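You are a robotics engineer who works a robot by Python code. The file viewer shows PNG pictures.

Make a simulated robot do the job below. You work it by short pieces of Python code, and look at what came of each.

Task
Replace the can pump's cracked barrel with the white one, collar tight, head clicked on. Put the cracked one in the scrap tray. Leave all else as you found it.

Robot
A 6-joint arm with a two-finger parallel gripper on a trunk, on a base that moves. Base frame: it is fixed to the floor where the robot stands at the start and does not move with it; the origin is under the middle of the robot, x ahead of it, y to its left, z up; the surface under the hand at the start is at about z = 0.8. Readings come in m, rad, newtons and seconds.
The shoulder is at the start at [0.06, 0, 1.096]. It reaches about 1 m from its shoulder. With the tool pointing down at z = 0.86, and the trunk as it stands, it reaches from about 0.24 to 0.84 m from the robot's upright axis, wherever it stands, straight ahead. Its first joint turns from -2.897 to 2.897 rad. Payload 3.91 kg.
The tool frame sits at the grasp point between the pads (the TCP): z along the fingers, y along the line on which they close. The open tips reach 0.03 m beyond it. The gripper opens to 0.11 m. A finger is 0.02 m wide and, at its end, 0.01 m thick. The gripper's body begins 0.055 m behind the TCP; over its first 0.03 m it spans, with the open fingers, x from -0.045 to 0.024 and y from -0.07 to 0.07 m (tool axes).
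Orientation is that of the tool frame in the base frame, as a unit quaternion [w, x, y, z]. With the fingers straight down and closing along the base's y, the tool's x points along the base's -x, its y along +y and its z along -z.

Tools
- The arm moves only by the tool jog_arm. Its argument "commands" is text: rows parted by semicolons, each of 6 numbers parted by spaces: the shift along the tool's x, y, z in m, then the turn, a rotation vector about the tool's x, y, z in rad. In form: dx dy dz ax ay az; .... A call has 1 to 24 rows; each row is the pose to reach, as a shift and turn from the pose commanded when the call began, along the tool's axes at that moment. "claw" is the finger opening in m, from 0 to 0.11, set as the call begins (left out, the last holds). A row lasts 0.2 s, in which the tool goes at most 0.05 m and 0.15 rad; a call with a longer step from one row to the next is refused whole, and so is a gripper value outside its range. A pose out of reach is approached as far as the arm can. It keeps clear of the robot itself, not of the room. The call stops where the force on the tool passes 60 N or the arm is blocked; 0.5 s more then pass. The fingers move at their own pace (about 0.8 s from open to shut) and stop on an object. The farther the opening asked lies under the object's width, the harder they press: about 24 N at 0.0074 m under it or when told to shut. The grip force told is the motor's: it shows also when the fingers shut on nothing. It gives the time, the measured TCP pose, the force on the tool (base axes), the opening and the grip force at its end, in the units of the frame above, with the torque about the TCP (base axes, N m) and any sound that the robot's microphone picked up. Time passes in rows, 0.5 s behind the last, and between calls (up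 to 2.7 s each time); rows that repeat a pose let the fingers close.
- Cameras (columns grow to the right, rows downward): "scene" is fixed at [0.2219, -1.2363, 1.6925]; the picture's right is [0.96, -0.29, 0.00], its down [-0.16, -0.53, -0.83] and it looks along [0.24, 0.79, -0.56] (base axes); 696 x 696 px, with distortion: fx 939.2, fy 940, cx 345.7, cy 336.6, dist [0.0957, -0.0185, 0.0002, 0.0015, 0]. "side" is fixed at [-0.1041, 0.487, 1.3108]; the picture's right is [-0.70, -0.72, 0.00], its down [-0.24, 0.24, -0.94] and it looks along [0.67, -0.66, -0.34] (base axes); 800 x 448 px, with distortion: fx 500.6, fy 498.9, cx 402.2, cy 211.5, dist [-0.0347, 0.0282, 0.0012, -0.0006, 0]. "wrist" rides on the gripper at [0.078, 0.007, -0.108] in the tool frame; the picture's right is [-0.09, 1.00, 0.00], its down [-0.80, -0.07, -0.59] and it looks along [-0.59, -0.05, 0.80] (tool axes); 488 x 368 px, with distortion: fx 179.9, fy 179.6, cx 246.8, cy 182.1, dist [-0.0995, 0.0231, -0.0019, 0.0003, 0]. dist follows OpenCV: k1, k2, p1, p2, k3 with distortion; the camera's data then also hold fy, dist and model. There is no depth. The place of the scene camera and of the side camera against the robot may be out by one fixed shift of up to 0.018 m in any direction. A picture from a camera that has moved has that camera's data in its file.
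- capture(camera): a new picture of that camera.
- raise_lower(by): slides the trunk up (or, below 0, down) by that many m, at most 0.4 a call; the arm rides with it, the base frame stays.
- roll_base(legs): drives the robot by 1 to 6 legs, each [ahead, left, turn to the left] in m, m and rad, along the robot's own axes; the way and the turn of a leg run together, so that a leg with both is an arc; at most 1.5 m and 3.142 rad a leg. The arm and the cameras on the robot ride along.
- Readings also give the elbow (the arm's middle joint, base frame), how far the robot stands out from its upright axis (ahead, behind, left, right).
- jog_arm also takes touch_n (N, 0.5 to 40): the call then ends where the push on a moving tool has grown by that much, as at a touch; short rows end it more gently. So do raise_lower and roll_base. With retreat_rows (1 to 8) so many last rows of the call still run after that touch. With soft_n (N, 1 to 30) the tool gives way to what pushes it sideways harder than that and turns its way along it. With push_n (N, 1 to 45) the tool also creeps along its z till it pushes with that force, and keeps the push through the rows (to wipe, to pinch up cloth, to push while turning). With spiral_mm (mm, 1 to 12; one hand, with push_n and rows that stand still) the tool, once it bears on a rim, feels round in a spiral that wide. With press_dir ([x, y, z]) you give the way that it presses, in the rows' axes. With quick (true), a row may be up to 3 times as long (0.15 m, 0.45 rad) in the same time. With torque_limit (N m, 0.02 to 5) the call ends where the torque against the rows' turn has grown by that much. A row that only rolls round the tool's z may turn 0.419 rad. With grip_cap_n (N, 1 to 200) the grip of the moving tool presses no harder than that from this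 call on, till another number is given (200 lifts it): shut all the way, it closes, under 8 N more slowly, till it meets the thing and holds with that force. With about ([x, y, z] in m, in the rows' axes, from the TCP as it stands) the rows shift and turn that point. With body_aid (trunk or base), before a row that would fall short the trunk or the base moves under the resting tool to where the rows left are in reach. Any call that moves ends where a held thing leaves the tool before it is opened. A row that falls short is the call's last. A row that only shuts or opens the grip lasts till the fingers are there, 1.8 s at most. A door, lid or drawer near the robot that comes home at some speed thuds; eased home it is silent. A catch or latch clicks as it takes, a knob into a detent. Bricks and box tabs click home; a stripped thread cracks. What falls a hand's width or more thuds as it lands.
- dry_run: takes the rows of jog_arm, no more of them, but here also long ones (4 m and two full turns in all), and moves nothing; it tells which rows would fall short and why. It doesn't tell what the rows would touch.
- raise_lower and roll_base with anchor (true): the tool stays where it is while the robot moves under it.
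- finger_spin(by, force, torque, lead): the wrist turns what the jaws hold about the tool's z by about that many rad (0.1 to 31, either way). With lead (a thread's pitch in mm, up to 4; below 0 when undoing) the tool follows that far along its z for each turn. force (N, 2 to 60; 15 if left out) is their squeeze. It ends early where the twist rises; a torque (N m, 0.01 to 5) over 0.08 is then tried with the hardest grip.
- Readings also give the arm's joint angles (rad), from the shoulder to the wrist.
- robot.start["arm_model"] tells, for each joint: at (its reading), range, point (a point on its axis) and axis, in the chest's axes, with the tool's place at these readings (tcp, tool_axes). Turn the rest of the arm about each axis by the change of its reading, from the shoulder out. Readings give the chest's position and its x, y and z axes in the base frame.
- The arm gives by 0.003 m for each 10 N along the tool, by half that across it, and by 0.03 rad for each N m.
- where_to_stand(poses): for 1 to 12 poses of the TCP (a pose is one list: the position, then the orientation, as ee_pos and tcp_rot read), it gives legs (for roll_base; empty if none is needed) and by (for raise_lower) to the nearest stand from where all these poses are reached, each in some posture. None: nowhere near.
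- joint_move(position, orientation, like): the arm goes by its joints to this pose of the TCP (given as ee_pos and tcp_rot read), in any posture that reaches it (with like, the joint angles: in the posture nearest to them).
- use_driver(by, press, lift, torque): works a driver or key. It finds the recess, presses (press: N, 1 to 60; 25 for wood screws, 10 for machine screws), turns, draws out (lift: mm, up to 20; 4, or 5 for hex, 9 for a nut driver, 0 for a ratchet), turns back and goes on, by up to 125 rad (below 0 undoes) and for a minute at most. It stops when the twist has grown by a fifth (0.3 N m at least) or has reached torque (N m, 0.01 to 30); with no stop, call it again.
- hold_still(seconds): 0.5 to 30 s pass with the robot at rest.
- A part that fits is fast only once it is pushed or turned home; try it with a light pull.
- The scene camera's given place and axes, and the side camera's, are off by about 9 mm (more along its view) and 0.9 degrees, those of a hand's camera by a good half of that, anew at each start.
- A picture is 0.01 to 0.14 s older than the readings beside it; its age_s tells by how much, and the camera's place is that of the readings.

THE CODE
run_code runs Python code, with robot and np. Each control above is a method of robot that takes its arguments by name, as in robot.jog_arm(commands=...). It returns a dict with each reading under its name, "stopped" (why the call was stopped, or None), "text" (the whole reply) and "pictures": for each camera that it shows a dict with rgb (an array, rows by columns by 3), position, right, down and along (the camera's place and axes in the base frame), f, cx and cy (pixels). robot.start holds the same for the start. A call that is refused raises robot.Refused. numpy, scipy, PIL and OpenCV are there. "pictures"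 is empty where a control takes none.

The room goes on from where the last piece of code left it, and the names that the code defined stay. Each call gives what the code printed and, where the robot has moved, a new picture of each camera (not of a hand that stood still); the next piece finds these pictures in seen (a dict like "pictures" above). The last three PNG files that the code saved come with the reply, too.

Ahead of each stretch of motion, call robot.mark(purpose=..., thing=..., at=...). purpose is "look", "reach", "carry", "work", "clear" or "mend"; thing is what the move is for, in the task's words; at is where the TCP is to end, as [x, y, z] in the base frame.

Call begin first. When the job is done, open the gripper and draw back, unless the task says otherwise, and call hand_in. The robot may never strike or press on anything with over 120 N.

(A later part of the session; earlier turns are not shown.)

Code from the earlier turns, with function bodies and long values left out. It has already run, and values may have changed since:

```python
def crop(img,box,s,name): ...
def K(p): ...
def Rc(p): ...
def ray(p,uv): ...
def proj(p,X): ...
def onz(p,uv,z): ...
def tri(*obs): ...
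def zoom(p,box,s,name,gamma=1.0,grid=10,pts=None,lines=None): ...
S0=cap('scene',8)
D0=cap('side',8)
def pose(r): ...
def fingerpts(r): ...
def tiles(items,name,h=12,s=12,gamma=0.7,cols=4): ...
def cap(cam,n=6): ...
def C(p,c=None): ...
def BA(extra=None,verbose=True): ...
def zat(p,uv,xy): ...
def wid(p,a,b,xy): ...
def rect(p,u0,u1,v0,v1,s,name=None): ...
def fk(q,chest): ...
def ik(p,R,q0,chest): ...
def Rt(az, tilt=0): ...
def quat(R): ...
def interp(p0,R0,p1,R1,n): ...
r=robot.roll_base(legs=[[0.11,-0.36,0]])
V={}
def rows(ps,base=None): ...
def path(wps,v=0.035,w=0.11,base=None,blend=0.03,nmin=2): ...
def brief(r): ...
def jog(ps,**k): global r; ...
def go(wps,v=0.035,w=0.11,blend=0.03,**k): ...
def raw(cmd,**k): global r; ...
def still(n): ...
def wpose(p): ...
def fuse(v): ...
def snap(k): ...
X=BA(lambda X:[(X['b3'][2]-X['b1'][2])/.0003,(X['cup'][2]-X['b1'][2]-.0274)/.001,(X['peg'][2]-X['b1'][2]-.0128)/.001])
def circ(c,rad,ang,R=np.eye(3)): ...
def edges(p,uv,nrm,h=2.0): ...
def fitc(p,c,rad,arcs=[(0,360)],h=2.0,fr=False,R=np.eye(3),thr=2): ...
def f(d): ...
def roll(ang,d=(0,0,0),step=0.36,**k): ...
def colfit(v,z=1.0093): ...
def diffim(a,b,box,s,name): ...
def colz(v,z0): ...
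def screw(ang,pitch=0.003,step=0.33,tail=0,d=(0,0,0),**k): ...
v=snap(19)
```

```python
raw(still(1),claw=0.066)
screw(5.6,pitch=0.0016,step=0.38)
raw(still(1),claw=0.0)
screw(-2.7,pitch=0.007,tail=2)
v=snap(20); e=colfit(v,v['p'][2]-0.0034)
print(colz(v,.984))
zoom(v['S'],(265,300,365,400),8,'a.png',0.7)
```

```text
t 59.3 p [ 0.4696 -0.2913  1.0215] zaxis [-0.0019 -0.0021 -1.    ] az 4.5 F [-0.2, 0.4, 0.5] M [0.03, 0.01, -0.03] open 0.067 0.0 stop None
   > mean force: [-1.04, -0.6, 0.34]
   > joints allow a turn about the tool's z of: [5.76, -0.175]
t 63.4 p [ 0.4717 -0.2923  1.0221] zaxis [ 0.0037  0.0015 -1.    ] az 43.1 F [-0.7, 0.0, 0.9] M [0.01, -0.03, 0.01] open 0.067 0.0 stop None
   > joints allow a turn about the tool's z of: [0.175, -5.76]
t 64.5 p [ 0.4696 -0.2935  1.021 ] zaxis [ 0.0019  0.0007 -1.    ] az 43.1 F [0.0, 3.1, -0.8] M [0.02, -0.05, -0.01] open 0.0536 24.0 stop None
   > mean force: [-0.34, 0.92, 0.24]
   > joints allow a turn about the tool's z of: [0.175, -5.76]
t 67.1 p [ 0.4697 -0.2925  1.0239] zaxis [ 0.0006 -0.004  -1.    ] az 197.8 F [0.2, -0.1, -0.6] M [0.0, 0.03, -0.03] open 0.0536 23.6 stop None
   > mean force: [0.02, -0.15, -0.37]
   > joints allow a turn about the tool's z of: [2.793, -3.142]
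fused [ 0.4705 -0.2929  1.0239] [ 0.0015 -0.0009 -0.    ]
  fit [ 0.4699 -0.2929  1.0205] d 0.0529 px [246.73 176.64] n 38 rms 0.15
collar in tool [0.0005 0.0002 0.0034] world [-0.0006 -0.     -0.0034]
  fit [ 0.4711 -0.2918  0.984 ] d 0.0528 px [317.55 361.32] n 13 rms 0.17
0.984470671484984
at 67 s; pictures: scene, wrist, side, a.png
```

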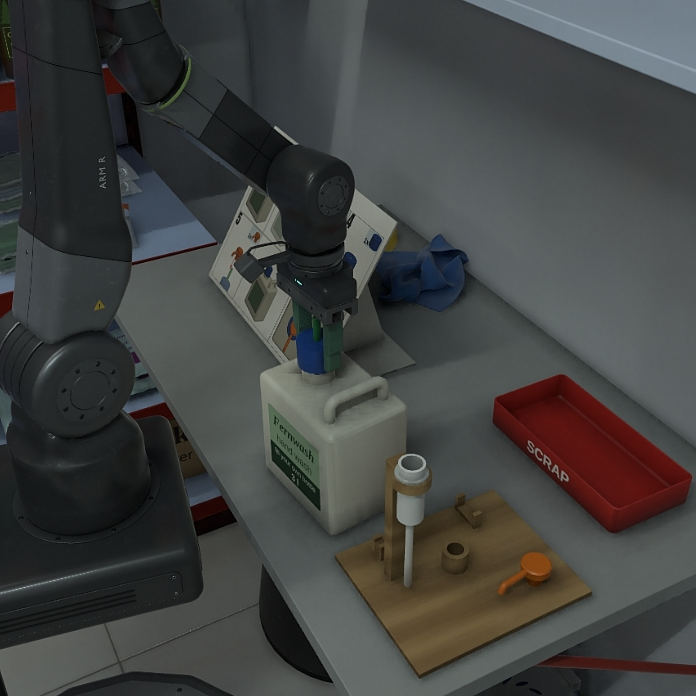

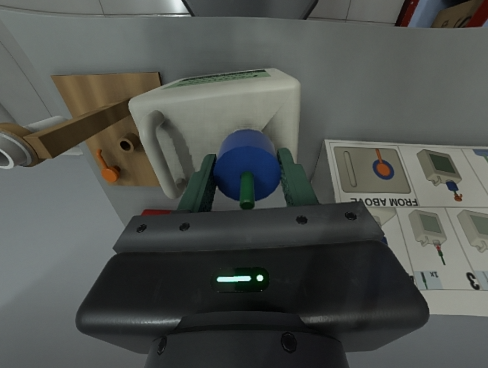

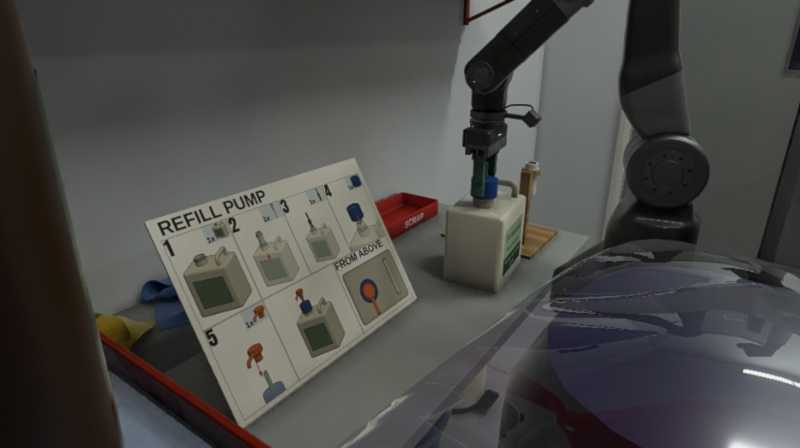

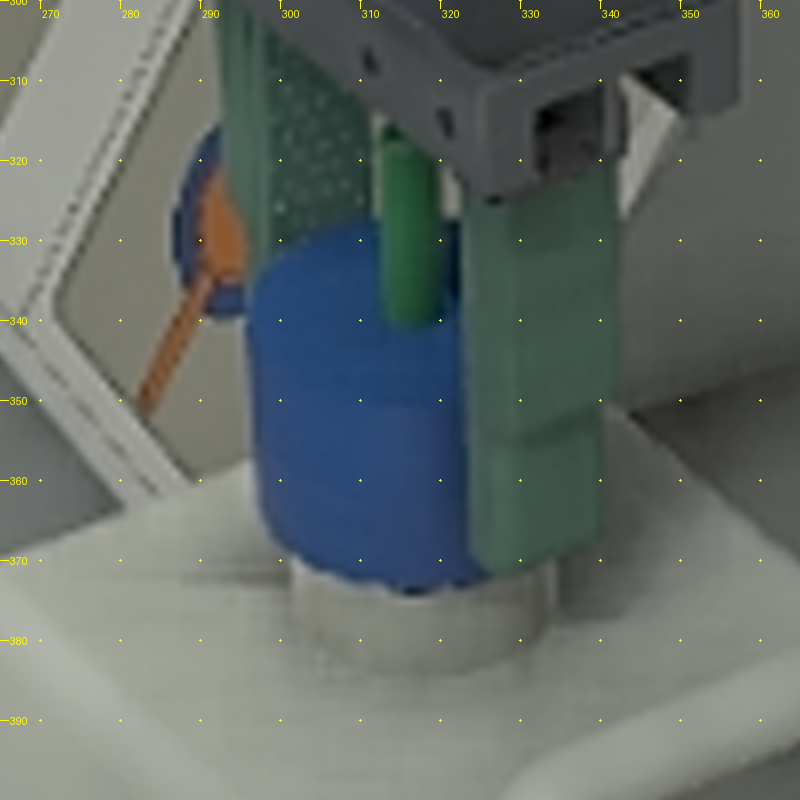

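```python
COLFREE=V[20]['p'].copy()
COLP=np.array([0.395,-0.105])
robot.mark(purpose='carry',thing='collar',at=[*COLP,0.839])
p,R=pose(r)
go([(p+[0,0,0.082],None)],v=0.012,touch_n=6)
v=snap(21)
zoom(v['S'],(275,285,365,395),10,'a.png',0.7)
zoom(v['D'],(455,140,515,215),13,'b.png',0.7)
```

```text
t 70.8 p [ 0.4696 -0.2926  1.1068] zaxis [-0.0017 -0.0023 -1.    ] az 197.7 F [0.8, -0.4, -0.6] M [0.02, 0.01, -0.02] open 0.0536 23.8 stop None
   > joints allow a turn about the tool's z of: [2.793, -3.142]
fused [ 0.4699 -0.2929  1.1066] [ 0.0007 -0.0005 -0.0004]
at 71 s; pictures: scene, wrist, side, a.png, b.png
```

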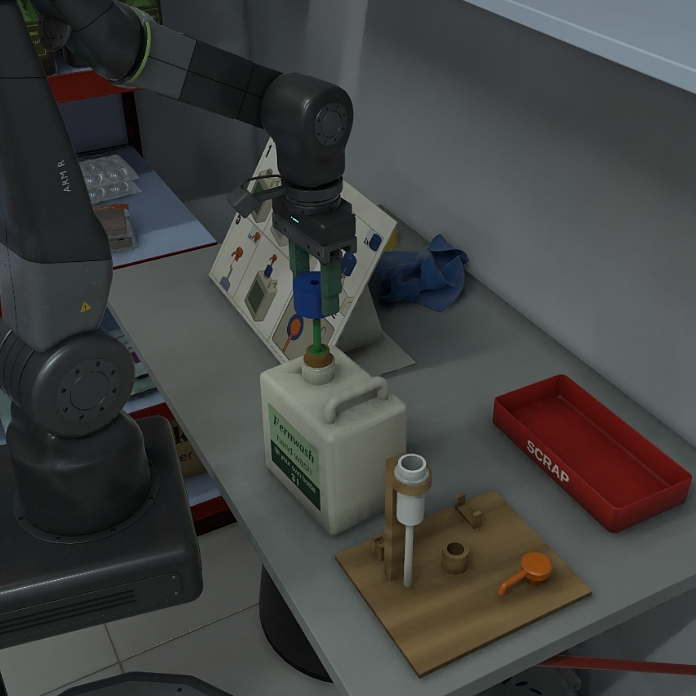

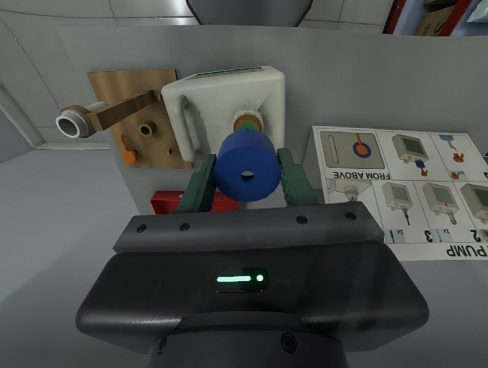

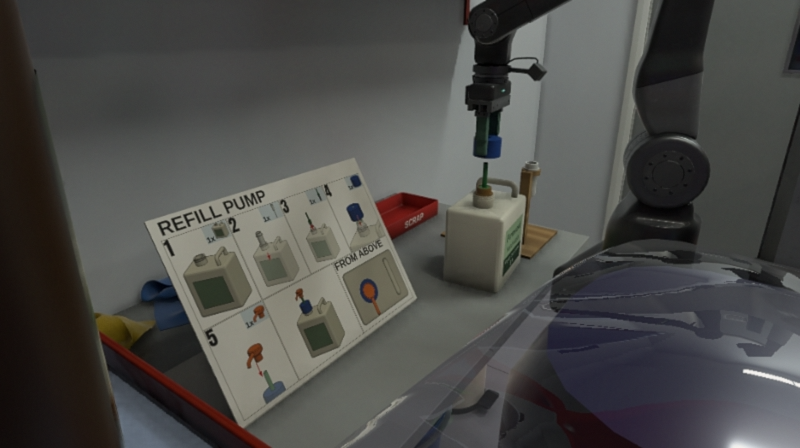

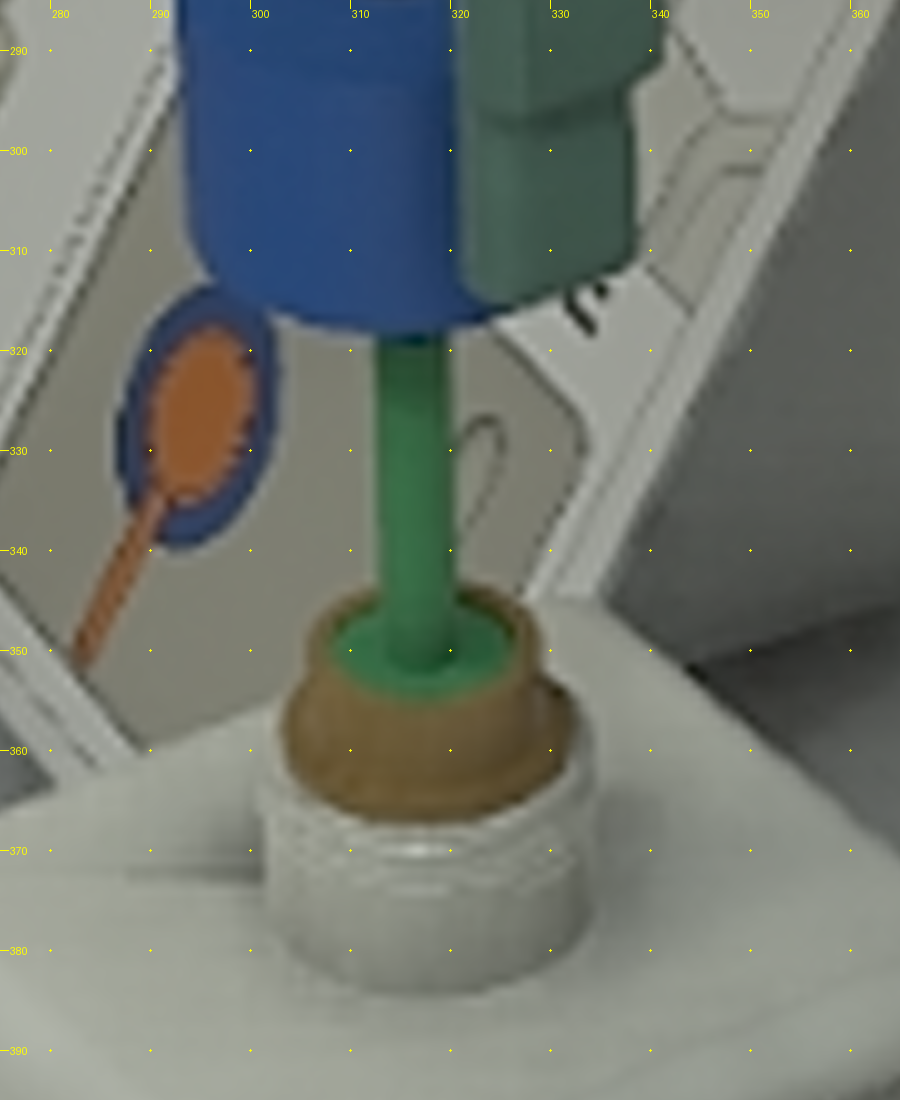

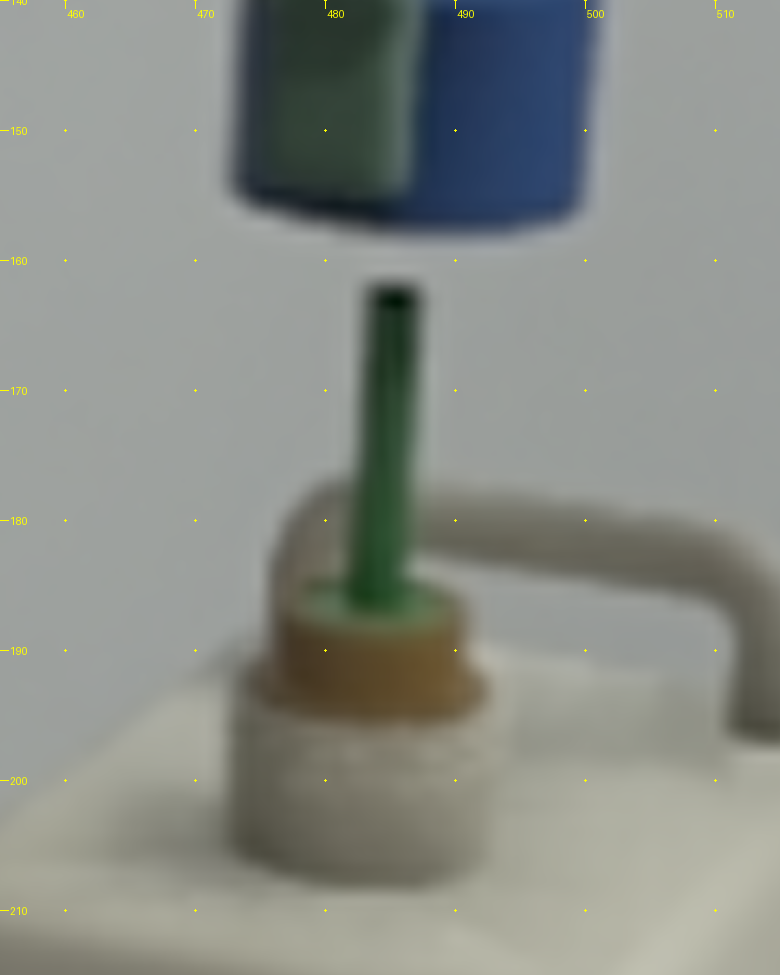

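```python
ps=path([([*COLP,1.115],Rt(198)),([*COLP,0.853],None)],v=0.04,blend=0.08)
print(robot.dry_run(commands=rows(ps))['text'])
jog(ps)
p,R=pose(r)
go([(p+[0,0,-0.022],None)],v=0.004,touch_n=3)
v=snap(22)
zoom(v['W'],(190,100,310,220),6,'a.png',0.7)
```

```text
every row is in reach
t 73.9 p [ 0.3945 -0.106   0.8507] zaxis [ 0.0056  0.0029 -1.    ] az 198.1 F [0.8, 0.2, -0.4] M [-0.01, -0.02, 0.01] open 0.0536 23.9 stop None
   > joints allow a turn about the tool's z of: [2.269, -3.665]
t 75.8 p [ 0.3957 -0.106   0.8388] zaxis [ 0.0039  0.0006 -1.    ] az 198.1 F [-0.6, -0.8, -1.1] M [-0.01, -0.02, -0.02] open 0.0536 24.0 stop stopped in row 7: the force on the tool changed by as much as was asked; the commanded pose now lies on the row's line, as far along as the tool got
   > joints allow a turn about the tool's z of: [2.269, -3.665]
   > stopped in row 7: the force on the tool changed by as much as was asked; the commanded pose now lies on the row's line, as far along as the tool got
fused [ 0.3962 -0.1057  0.838 ] [ 0.001   0.0005 -0.0017]
at 76 s; pictures: scene, wrist, side, a.png
```

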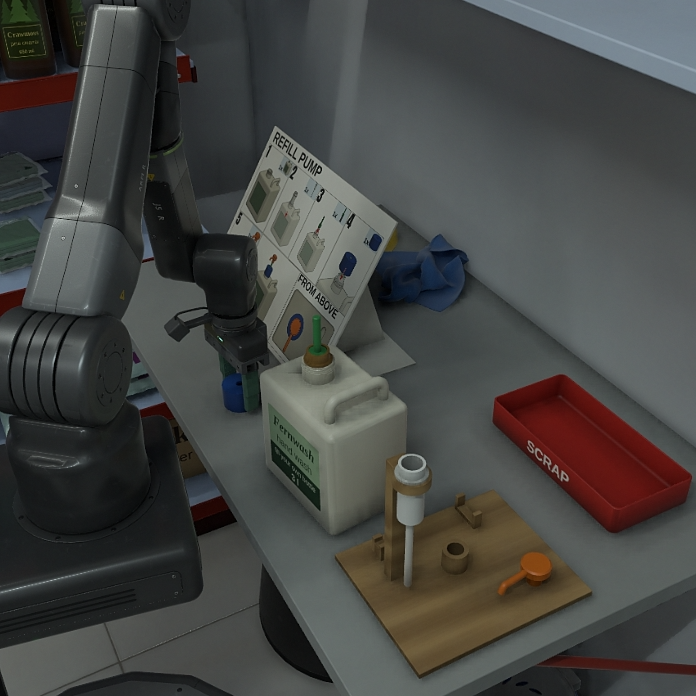

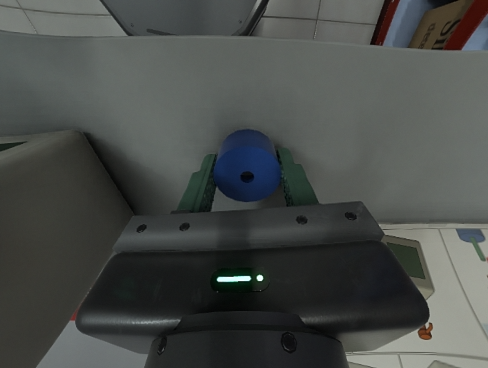

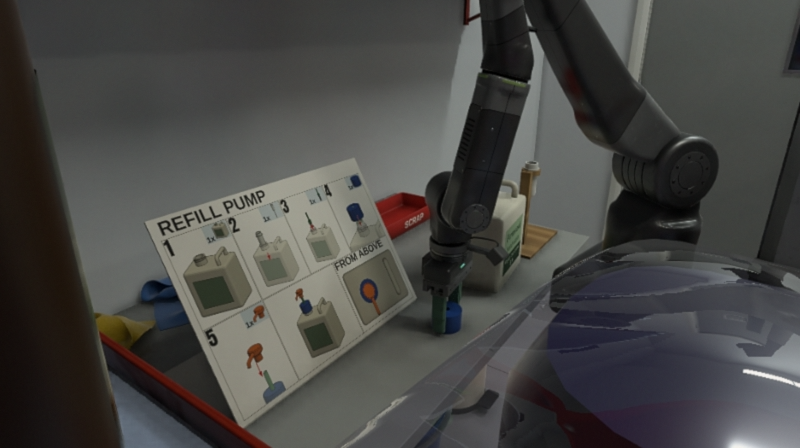

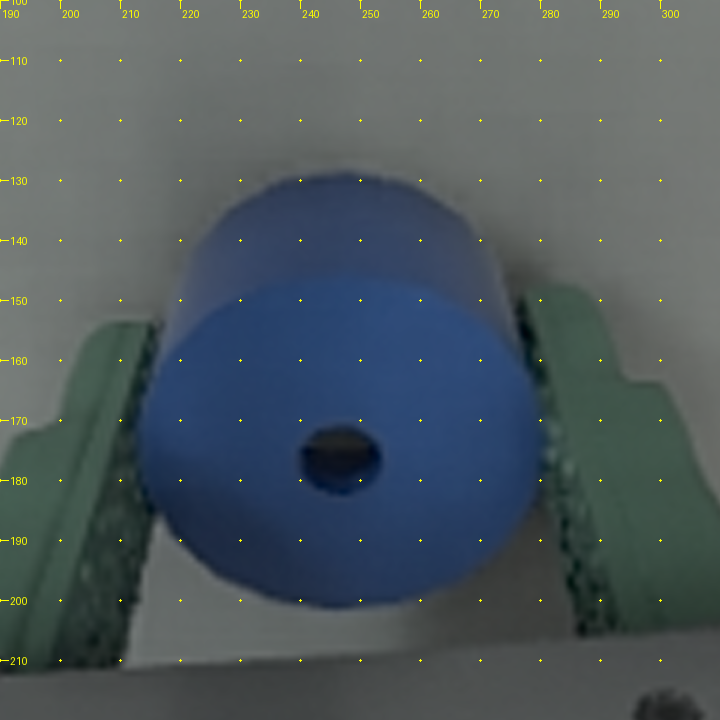

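```python
print('cam low',tri((C(S0),(57,34)),(C(D0),(361,55))))
p,R=pose(r); COLPARK=V[22]['p'].copy()
robot.mark(purpose='clear',thing='collar',at=list(p))
raw(still(1),claw=0.072)
AX=np.array([0.4704,-0.2929])
robot.mark(purpose='reach',thing='plunger',at=[*AX,1.06])
go([([p[0],p[1],1.06],None),([*AX,1.16],Rt(155)),([*AX,1.09],None)],v=0.04,blend=0.06)
v=snap(23)
c,u,e=fitc(C(v['W']),[*AX,1.003],.0151,[(0,290)],fr=True,h=2)
print(c-v['p'])
zoom(v['W'],(205,100,290,185),10,'a.png',0.7,pts=np.r_[e,proj(C(v['W']),[*AX,1.052])])
```

```text
cam low (array([0.2295, 0.2131, 1.2786]), [0.0025, 0.0025])
t 76.5 p [ 0.3957 -0.106   0.8383] zaxis [ 0.0039  0.0006 -1.    ] az 198.1 F [-0.3, -0.7, -0.4] M [0.0, 0.0, 0.0] open 0.0722 0.0 stop None
   > mean force: [0.03, 0.14, -0.02]
   > joints allow a turn about the tool's z of: [2.269, -3.665]
t 79.9 p [ 0.4708 -0.2924  1.0887] zaxis [-0.0024 -0.0015 -1.    ] az 155.2 F [0.7, -0.7, -0.6] M [0.01, 0.03, -0.02] open 0.0722 0.1 stop None
   > joints allow a turn about the tool's z of: [2.094, -3.84]
fused [ 0.4704 -0.2923  1.0885] [-0.0008  0.0002 -0.0003]
  fit [ 0.4701 -0.2935  1.003 ] d 0.0301 px [246.22 136.93] n 44 rms 0.13
[-0.0002 -0.0012 -0.0855]
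at 80 s; pictures: scene, wrist, side, a.png
```

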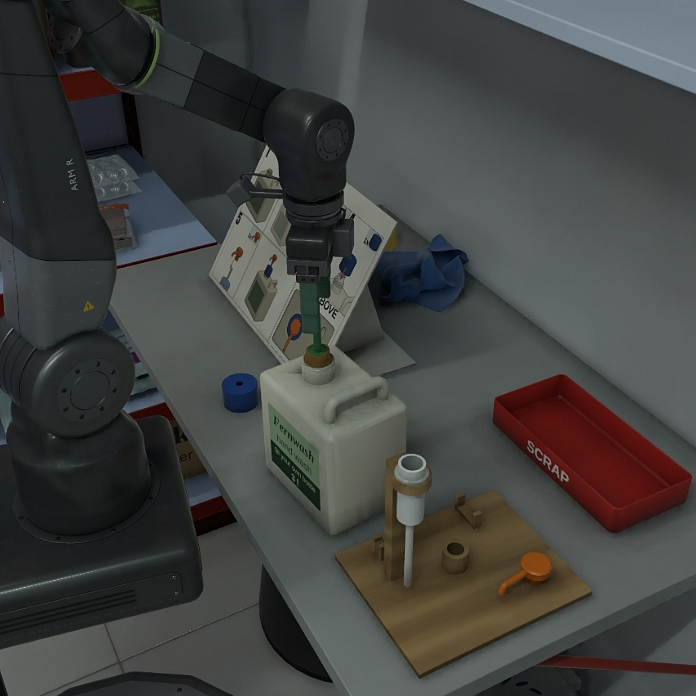

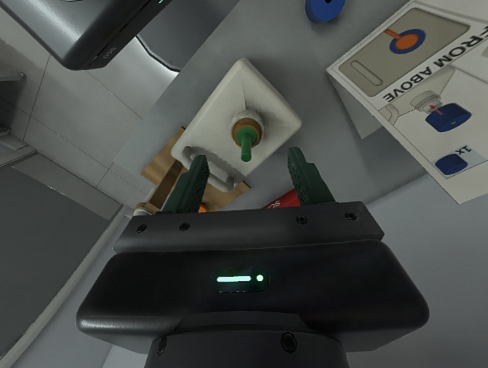

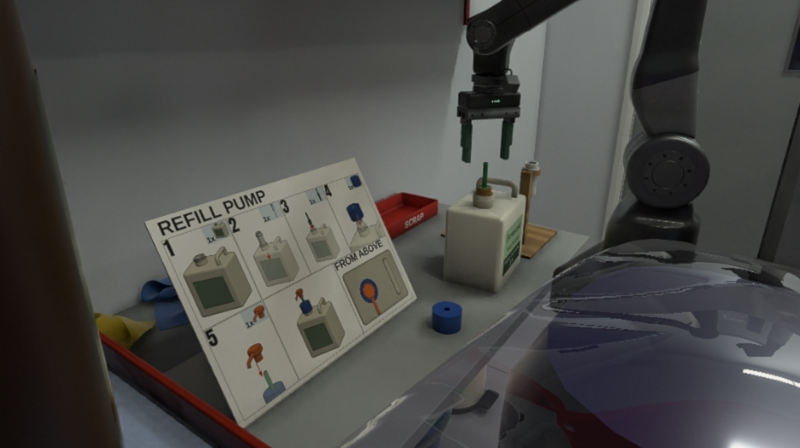

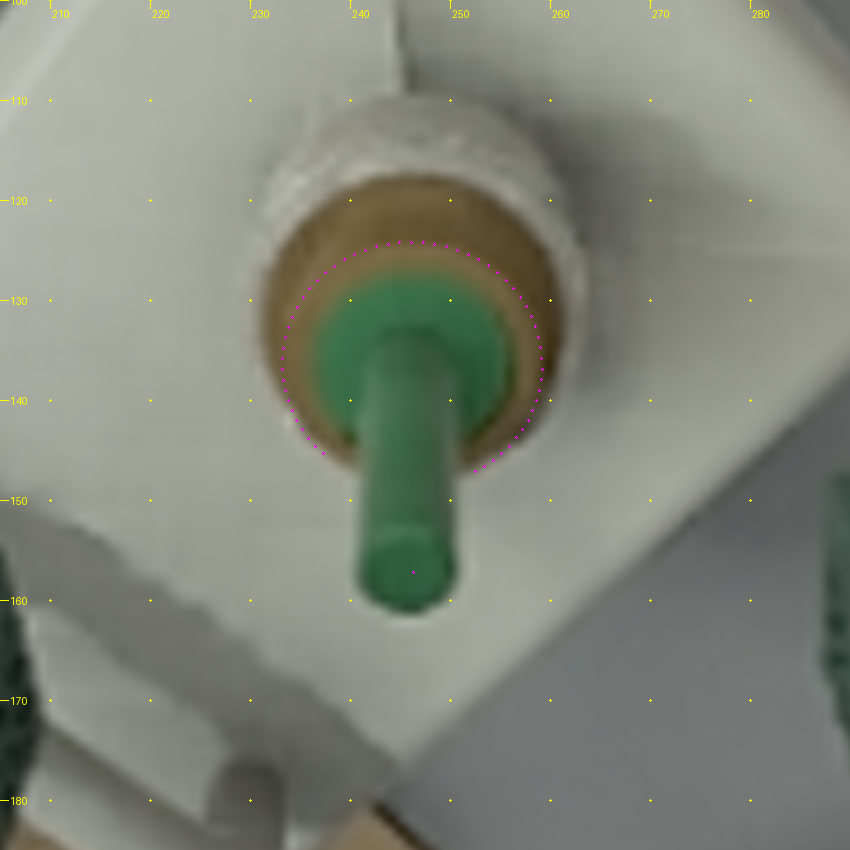

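```python
p,R=pose(r)
go([(p+[-0.0002,-0.001,-0.0285],None)],v=0.015,claw=0.026)
raw(still(1),claw=0.0)
v=snap(24); PLGRIP=v['p'].copy()
zoom(v['W'],(205,110,290,195),8,'a.png',0.7)
robot.mark(purpose='carry',thing='plunger',at=[0.578,-0.511,0.935])
p,R=pose(r)
go([(p+[0,0,0.095],None)],v=0.012,touch_n=6)
v=snap(25)
zoom(v['S'],(275,255,365,395),8,'b.png',0.7)
zoom(v['D'],(455,115,515,215),11,'c.png',0.7)
```

```text
t 81.1 p [ 0.4707 -0.2927  1.0597] zaxis [-0.0024 -0.0015 -1.    ] az 155.2 F [0.7, -0.1, -0.1] M [-0.01, -0.02, 0.0] open 0.026 0.1 stop None
   > joints allow a turn about the tool's z of: [2.094, -3.84]
t 81.9 p [ 0.4714 -0.2933  1.0606] zaxis [-0.0024 -0.0015 -1.    ] az 155.2 F [0.6, -0.2, 0.4] M [-0.01, -0.07, -0.01] open 0.0084 23.4 stop None
   > mean force: [0.43, 0.13, 0.32]
   > joints allow a turn about the tool's z of: [2.094, -3.84]
fused [ 0.4715 -0.2933  1.0609] [0.0002 0.0001 0.0007]
t 86.1 p [ 0.4691 -0.2938  1.1552] zaxis [-0.0028 -0.0035 -1.    ] az 155.2 F [0.0, -0.7, -0.6] M [0.01, 0.02, -0.01] open 0.0084 24.2 stop None
   > joints allow a turn about the tool's z of: [2.094, -3.84]
fused [ 0.4696 -0.2946  1.1555] [ 0.0011 -0.0015  0.0006]
at 86 s; pictures: scene, wrist, side, a.png, b.png, c.png
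```

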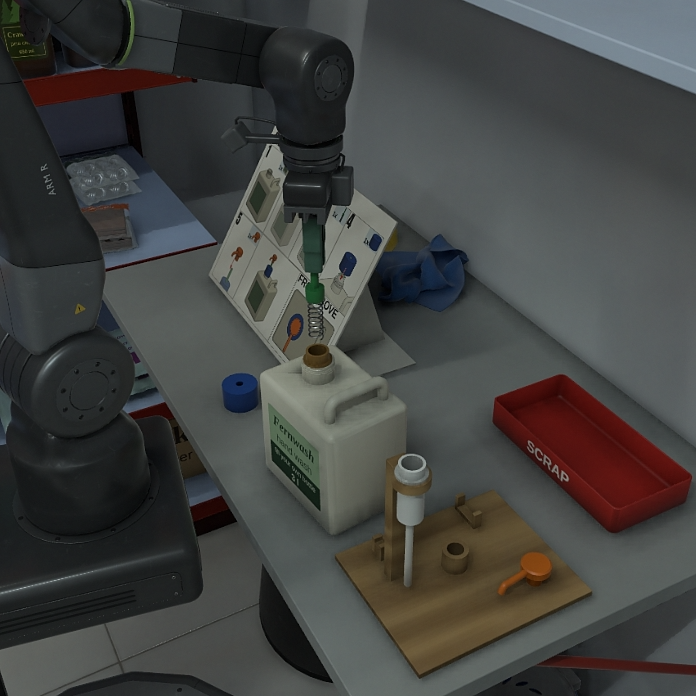

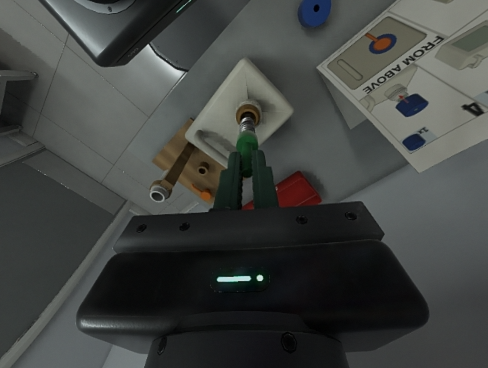

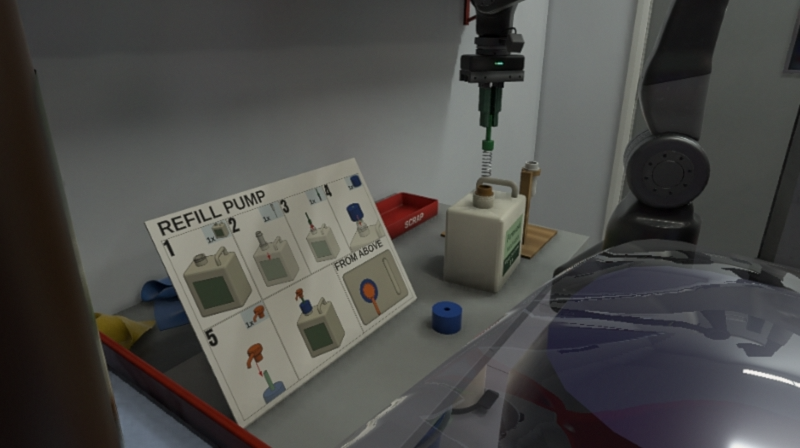

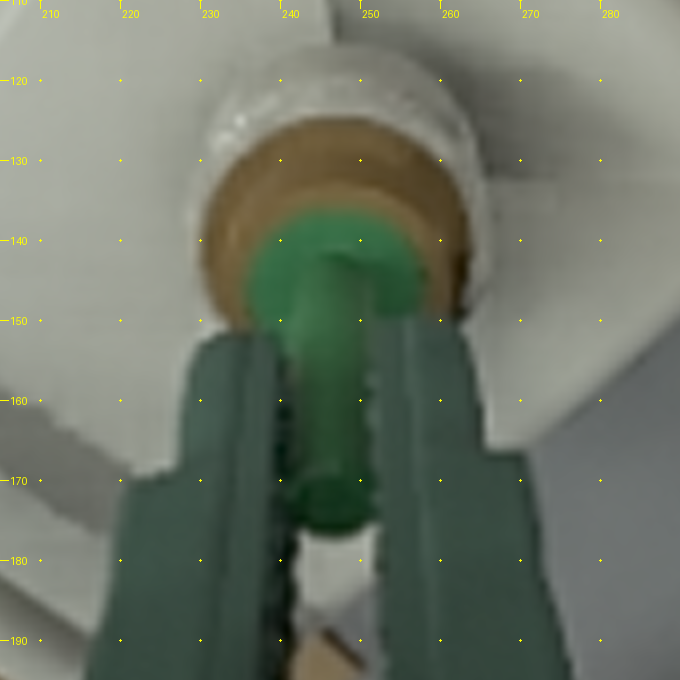

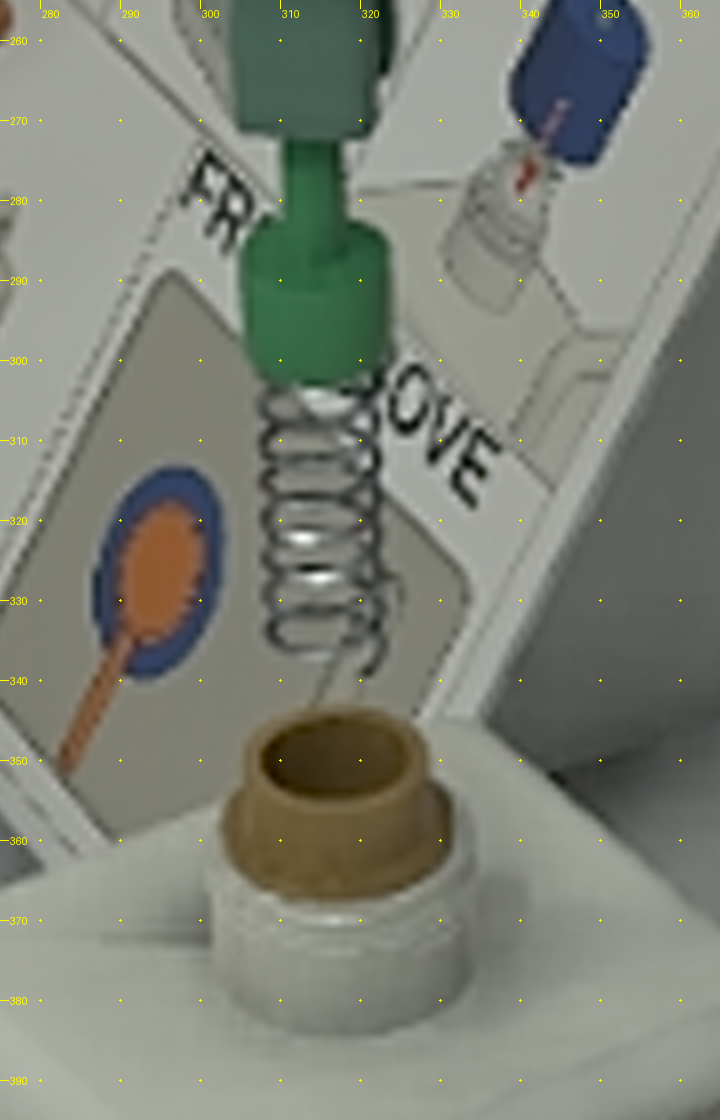

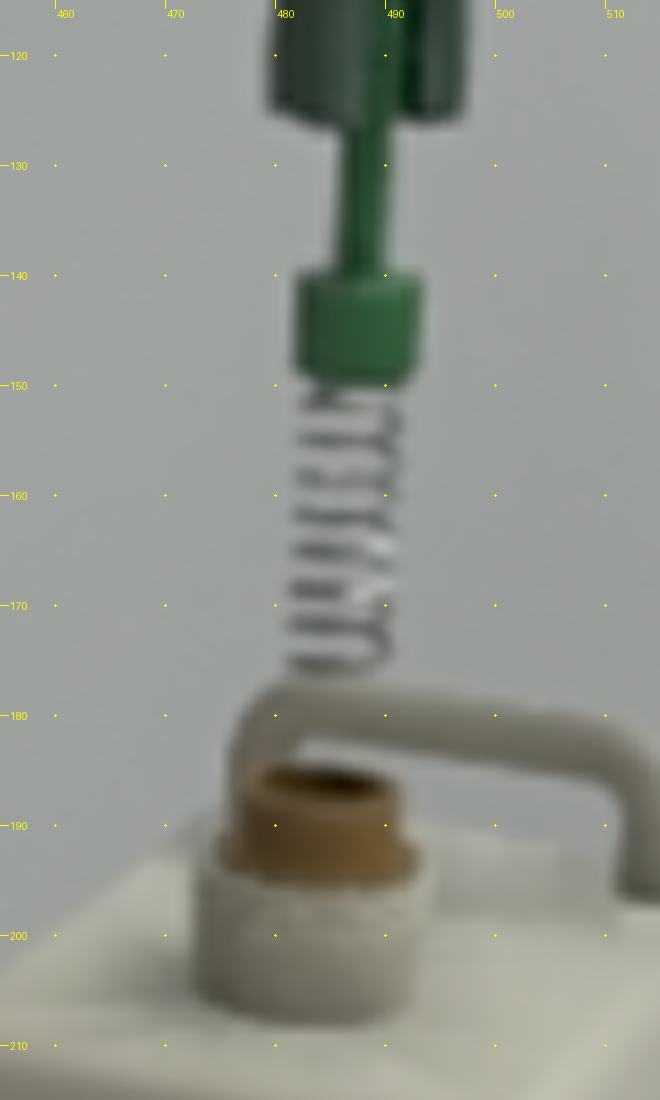

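```python
v=V[25];Sc=C(v['S'])
CUP,_,_=fitc(Sc,X['cup'],.0103,fr=True)
WH,_,_=fitc(Sc,X['white'],.0118,fr=True)
print(zat(Sc,(315.7,335.5),AX),zat(Sc,(314.3,286.3),AX),zat(Sc,(314.7,298.3),AX),wid(Sc,(307.8,320),(323,320),AX),wid(Sc,(305,290),(323.7,290),AX))
go([([CUP[0],CUP[1],1.185],Rt(155)),([CUP[0],CUP[1],0.976],None)],v=0.035,blend=0.07)
v=snap(26)
zoom(v['S'],(410,470,500,590),9,'a.png',0.7)
zoom(v['W'],(210,90,285,165),12,'b.png',0.7,pts=np.r_[proj(C(v['W']),circ(CUP,.0162,np.arange(0,360,20)))])
```

```text
fit [ 0.5779 -0.5109  0.8331] d 0.0205 px [455.03 548.41] n 72 rms 0.10
  fit [ 0.5106 -0.5288  1.003 ] d 0.0237 px [411.61 462.58] n 72 rms 0.10
[ 0.4696 -0.2927  1.0248] [ 0.4699 -0.2928  1.0967] [ 0.4699 -0.2928  1.0797] 0.01887395943079481 0.02272714085354757
t 89.4 p [ 0.5803 -0.5097  0.9744] zaxis [ 0.0048  0.003  -1.    ] az 155.2 F [0.7, -0.1, 0.0] M [-0.02, -0.02, -0.01] open 0.0084 24.0 stop None
   > joints allow a turn about the tool's z of: [2.793, -3.142]
fused [ 0.5807 -0.5103  0.9751] [ 0.0008 -0.0012  0.0014]
at 89 s; pictures: scene, wrist, side, a.png, b.png
```

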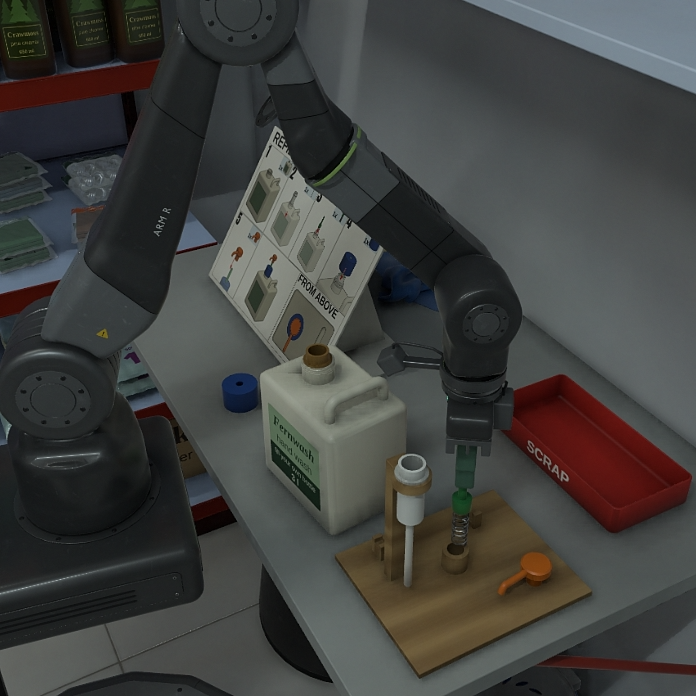

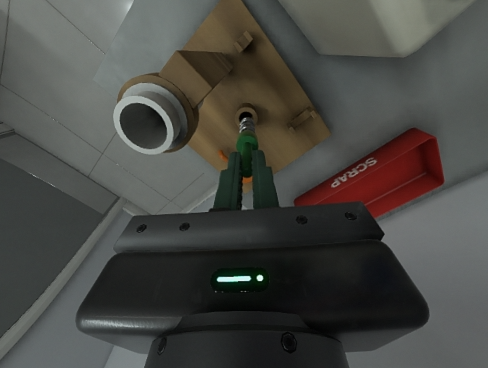

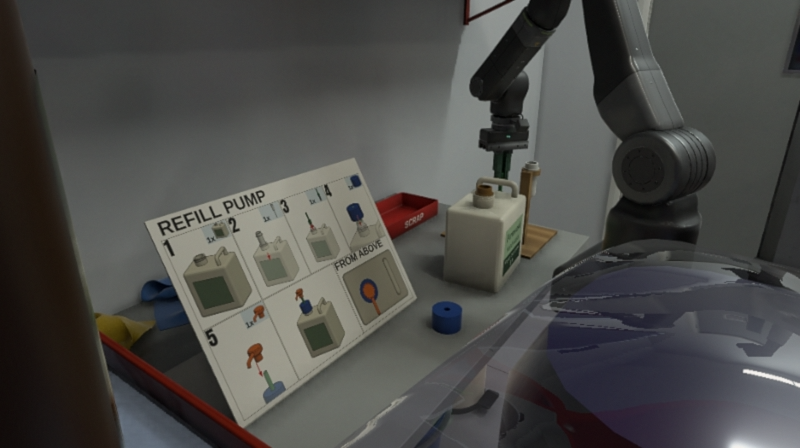

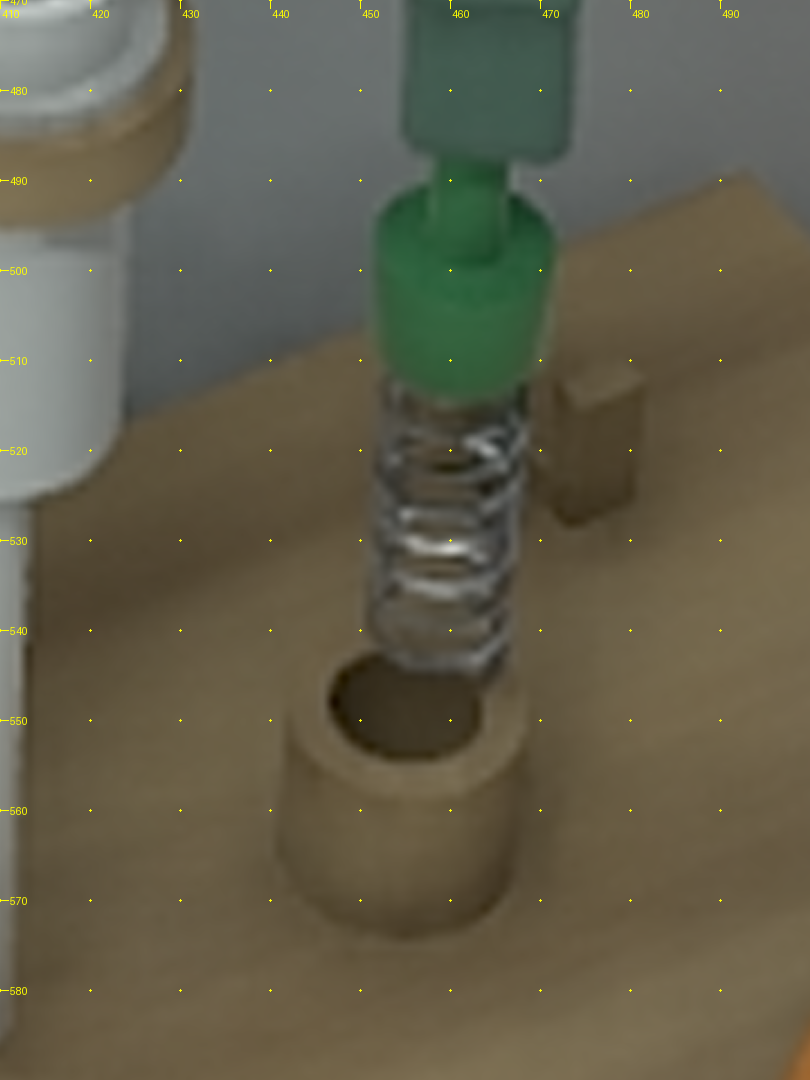

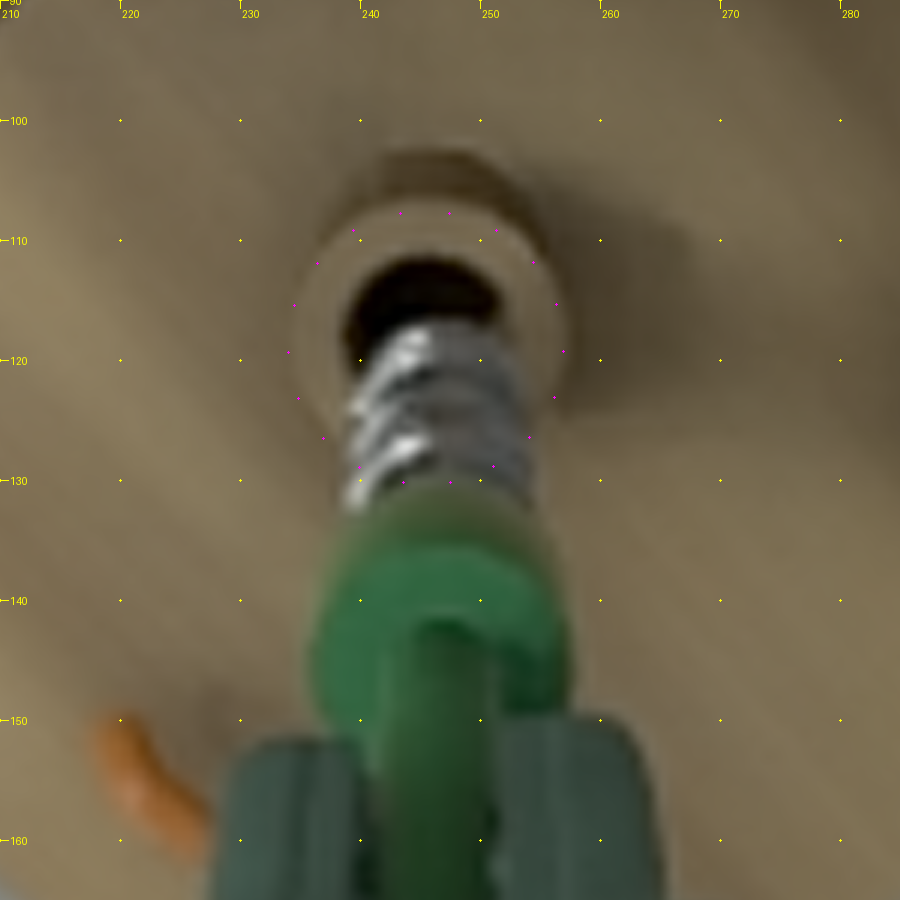

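```python
v=V[26];Sc=C(v['S']);Wc=C(v['W'])
cw,uc,_=fitc(Wc,CUP,.0103,[(85,225)])
cc=tri((Sc,proj(Sc,CUP)[0]),(Wc,uc)); sp=tri((Sc,(458.5,540.3)),(Wc,(246.25,122.8)));print(cc,sp)
d=cc[0]-sp[0];print(d); d[2]=0
assert np.linalg.norm(d)<.005
p,R=pose(r)
go([(p+d+[0,0,-.005],None),(p+d+[0,0,-.043],None)],v=0.004,blend=0.002,touch_n=2)
v=snap(27)
zoom(v['S'],(410,470,500,590),9,'a.png',0.7)
zoom(v['W'],(210,90,285,165),10,'b.png',0.7)
```

```text
fit [ 0.5772 -0.5102  0.8331] d 0.0206 px [245.65 118.63] n 28 rms 0.09
(array([ 0.5777, -0.5104,  0.8324]), [0.0004, 0.0004]) (array([ 0.5806, -0.5106,  0.8451]), [0.0012, 0.0012])
[-0.0028  0.0003 -0.0127]
t 92.3 p [ 0.578  -0.5098  0.9394] zaxis [ 0.0028  0.0035 -1.    ] az 155.2 F [-0.5, -0.4, 0.5] M [0.01, -0.01, -0.01] open 0.0084 24.4 stop stopped in row 12: the force on the tool changed by as much as was asked; the commanded pose now lies on the row's line, as far along as the tool got
   > joints allow a turn about the tool's z of: [2.793, -3.142]
   > stopped in row 12: the force on the tool changed by as much as was asked; the commanded pose now lies on the row's line, as far along as the tool got
fused [ 0.578  -0.5099  0.9392] [ 0.     -0.0001 -0.0005]
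at 92 s; pictures: scene, wrist, side, a.png, b.png
```

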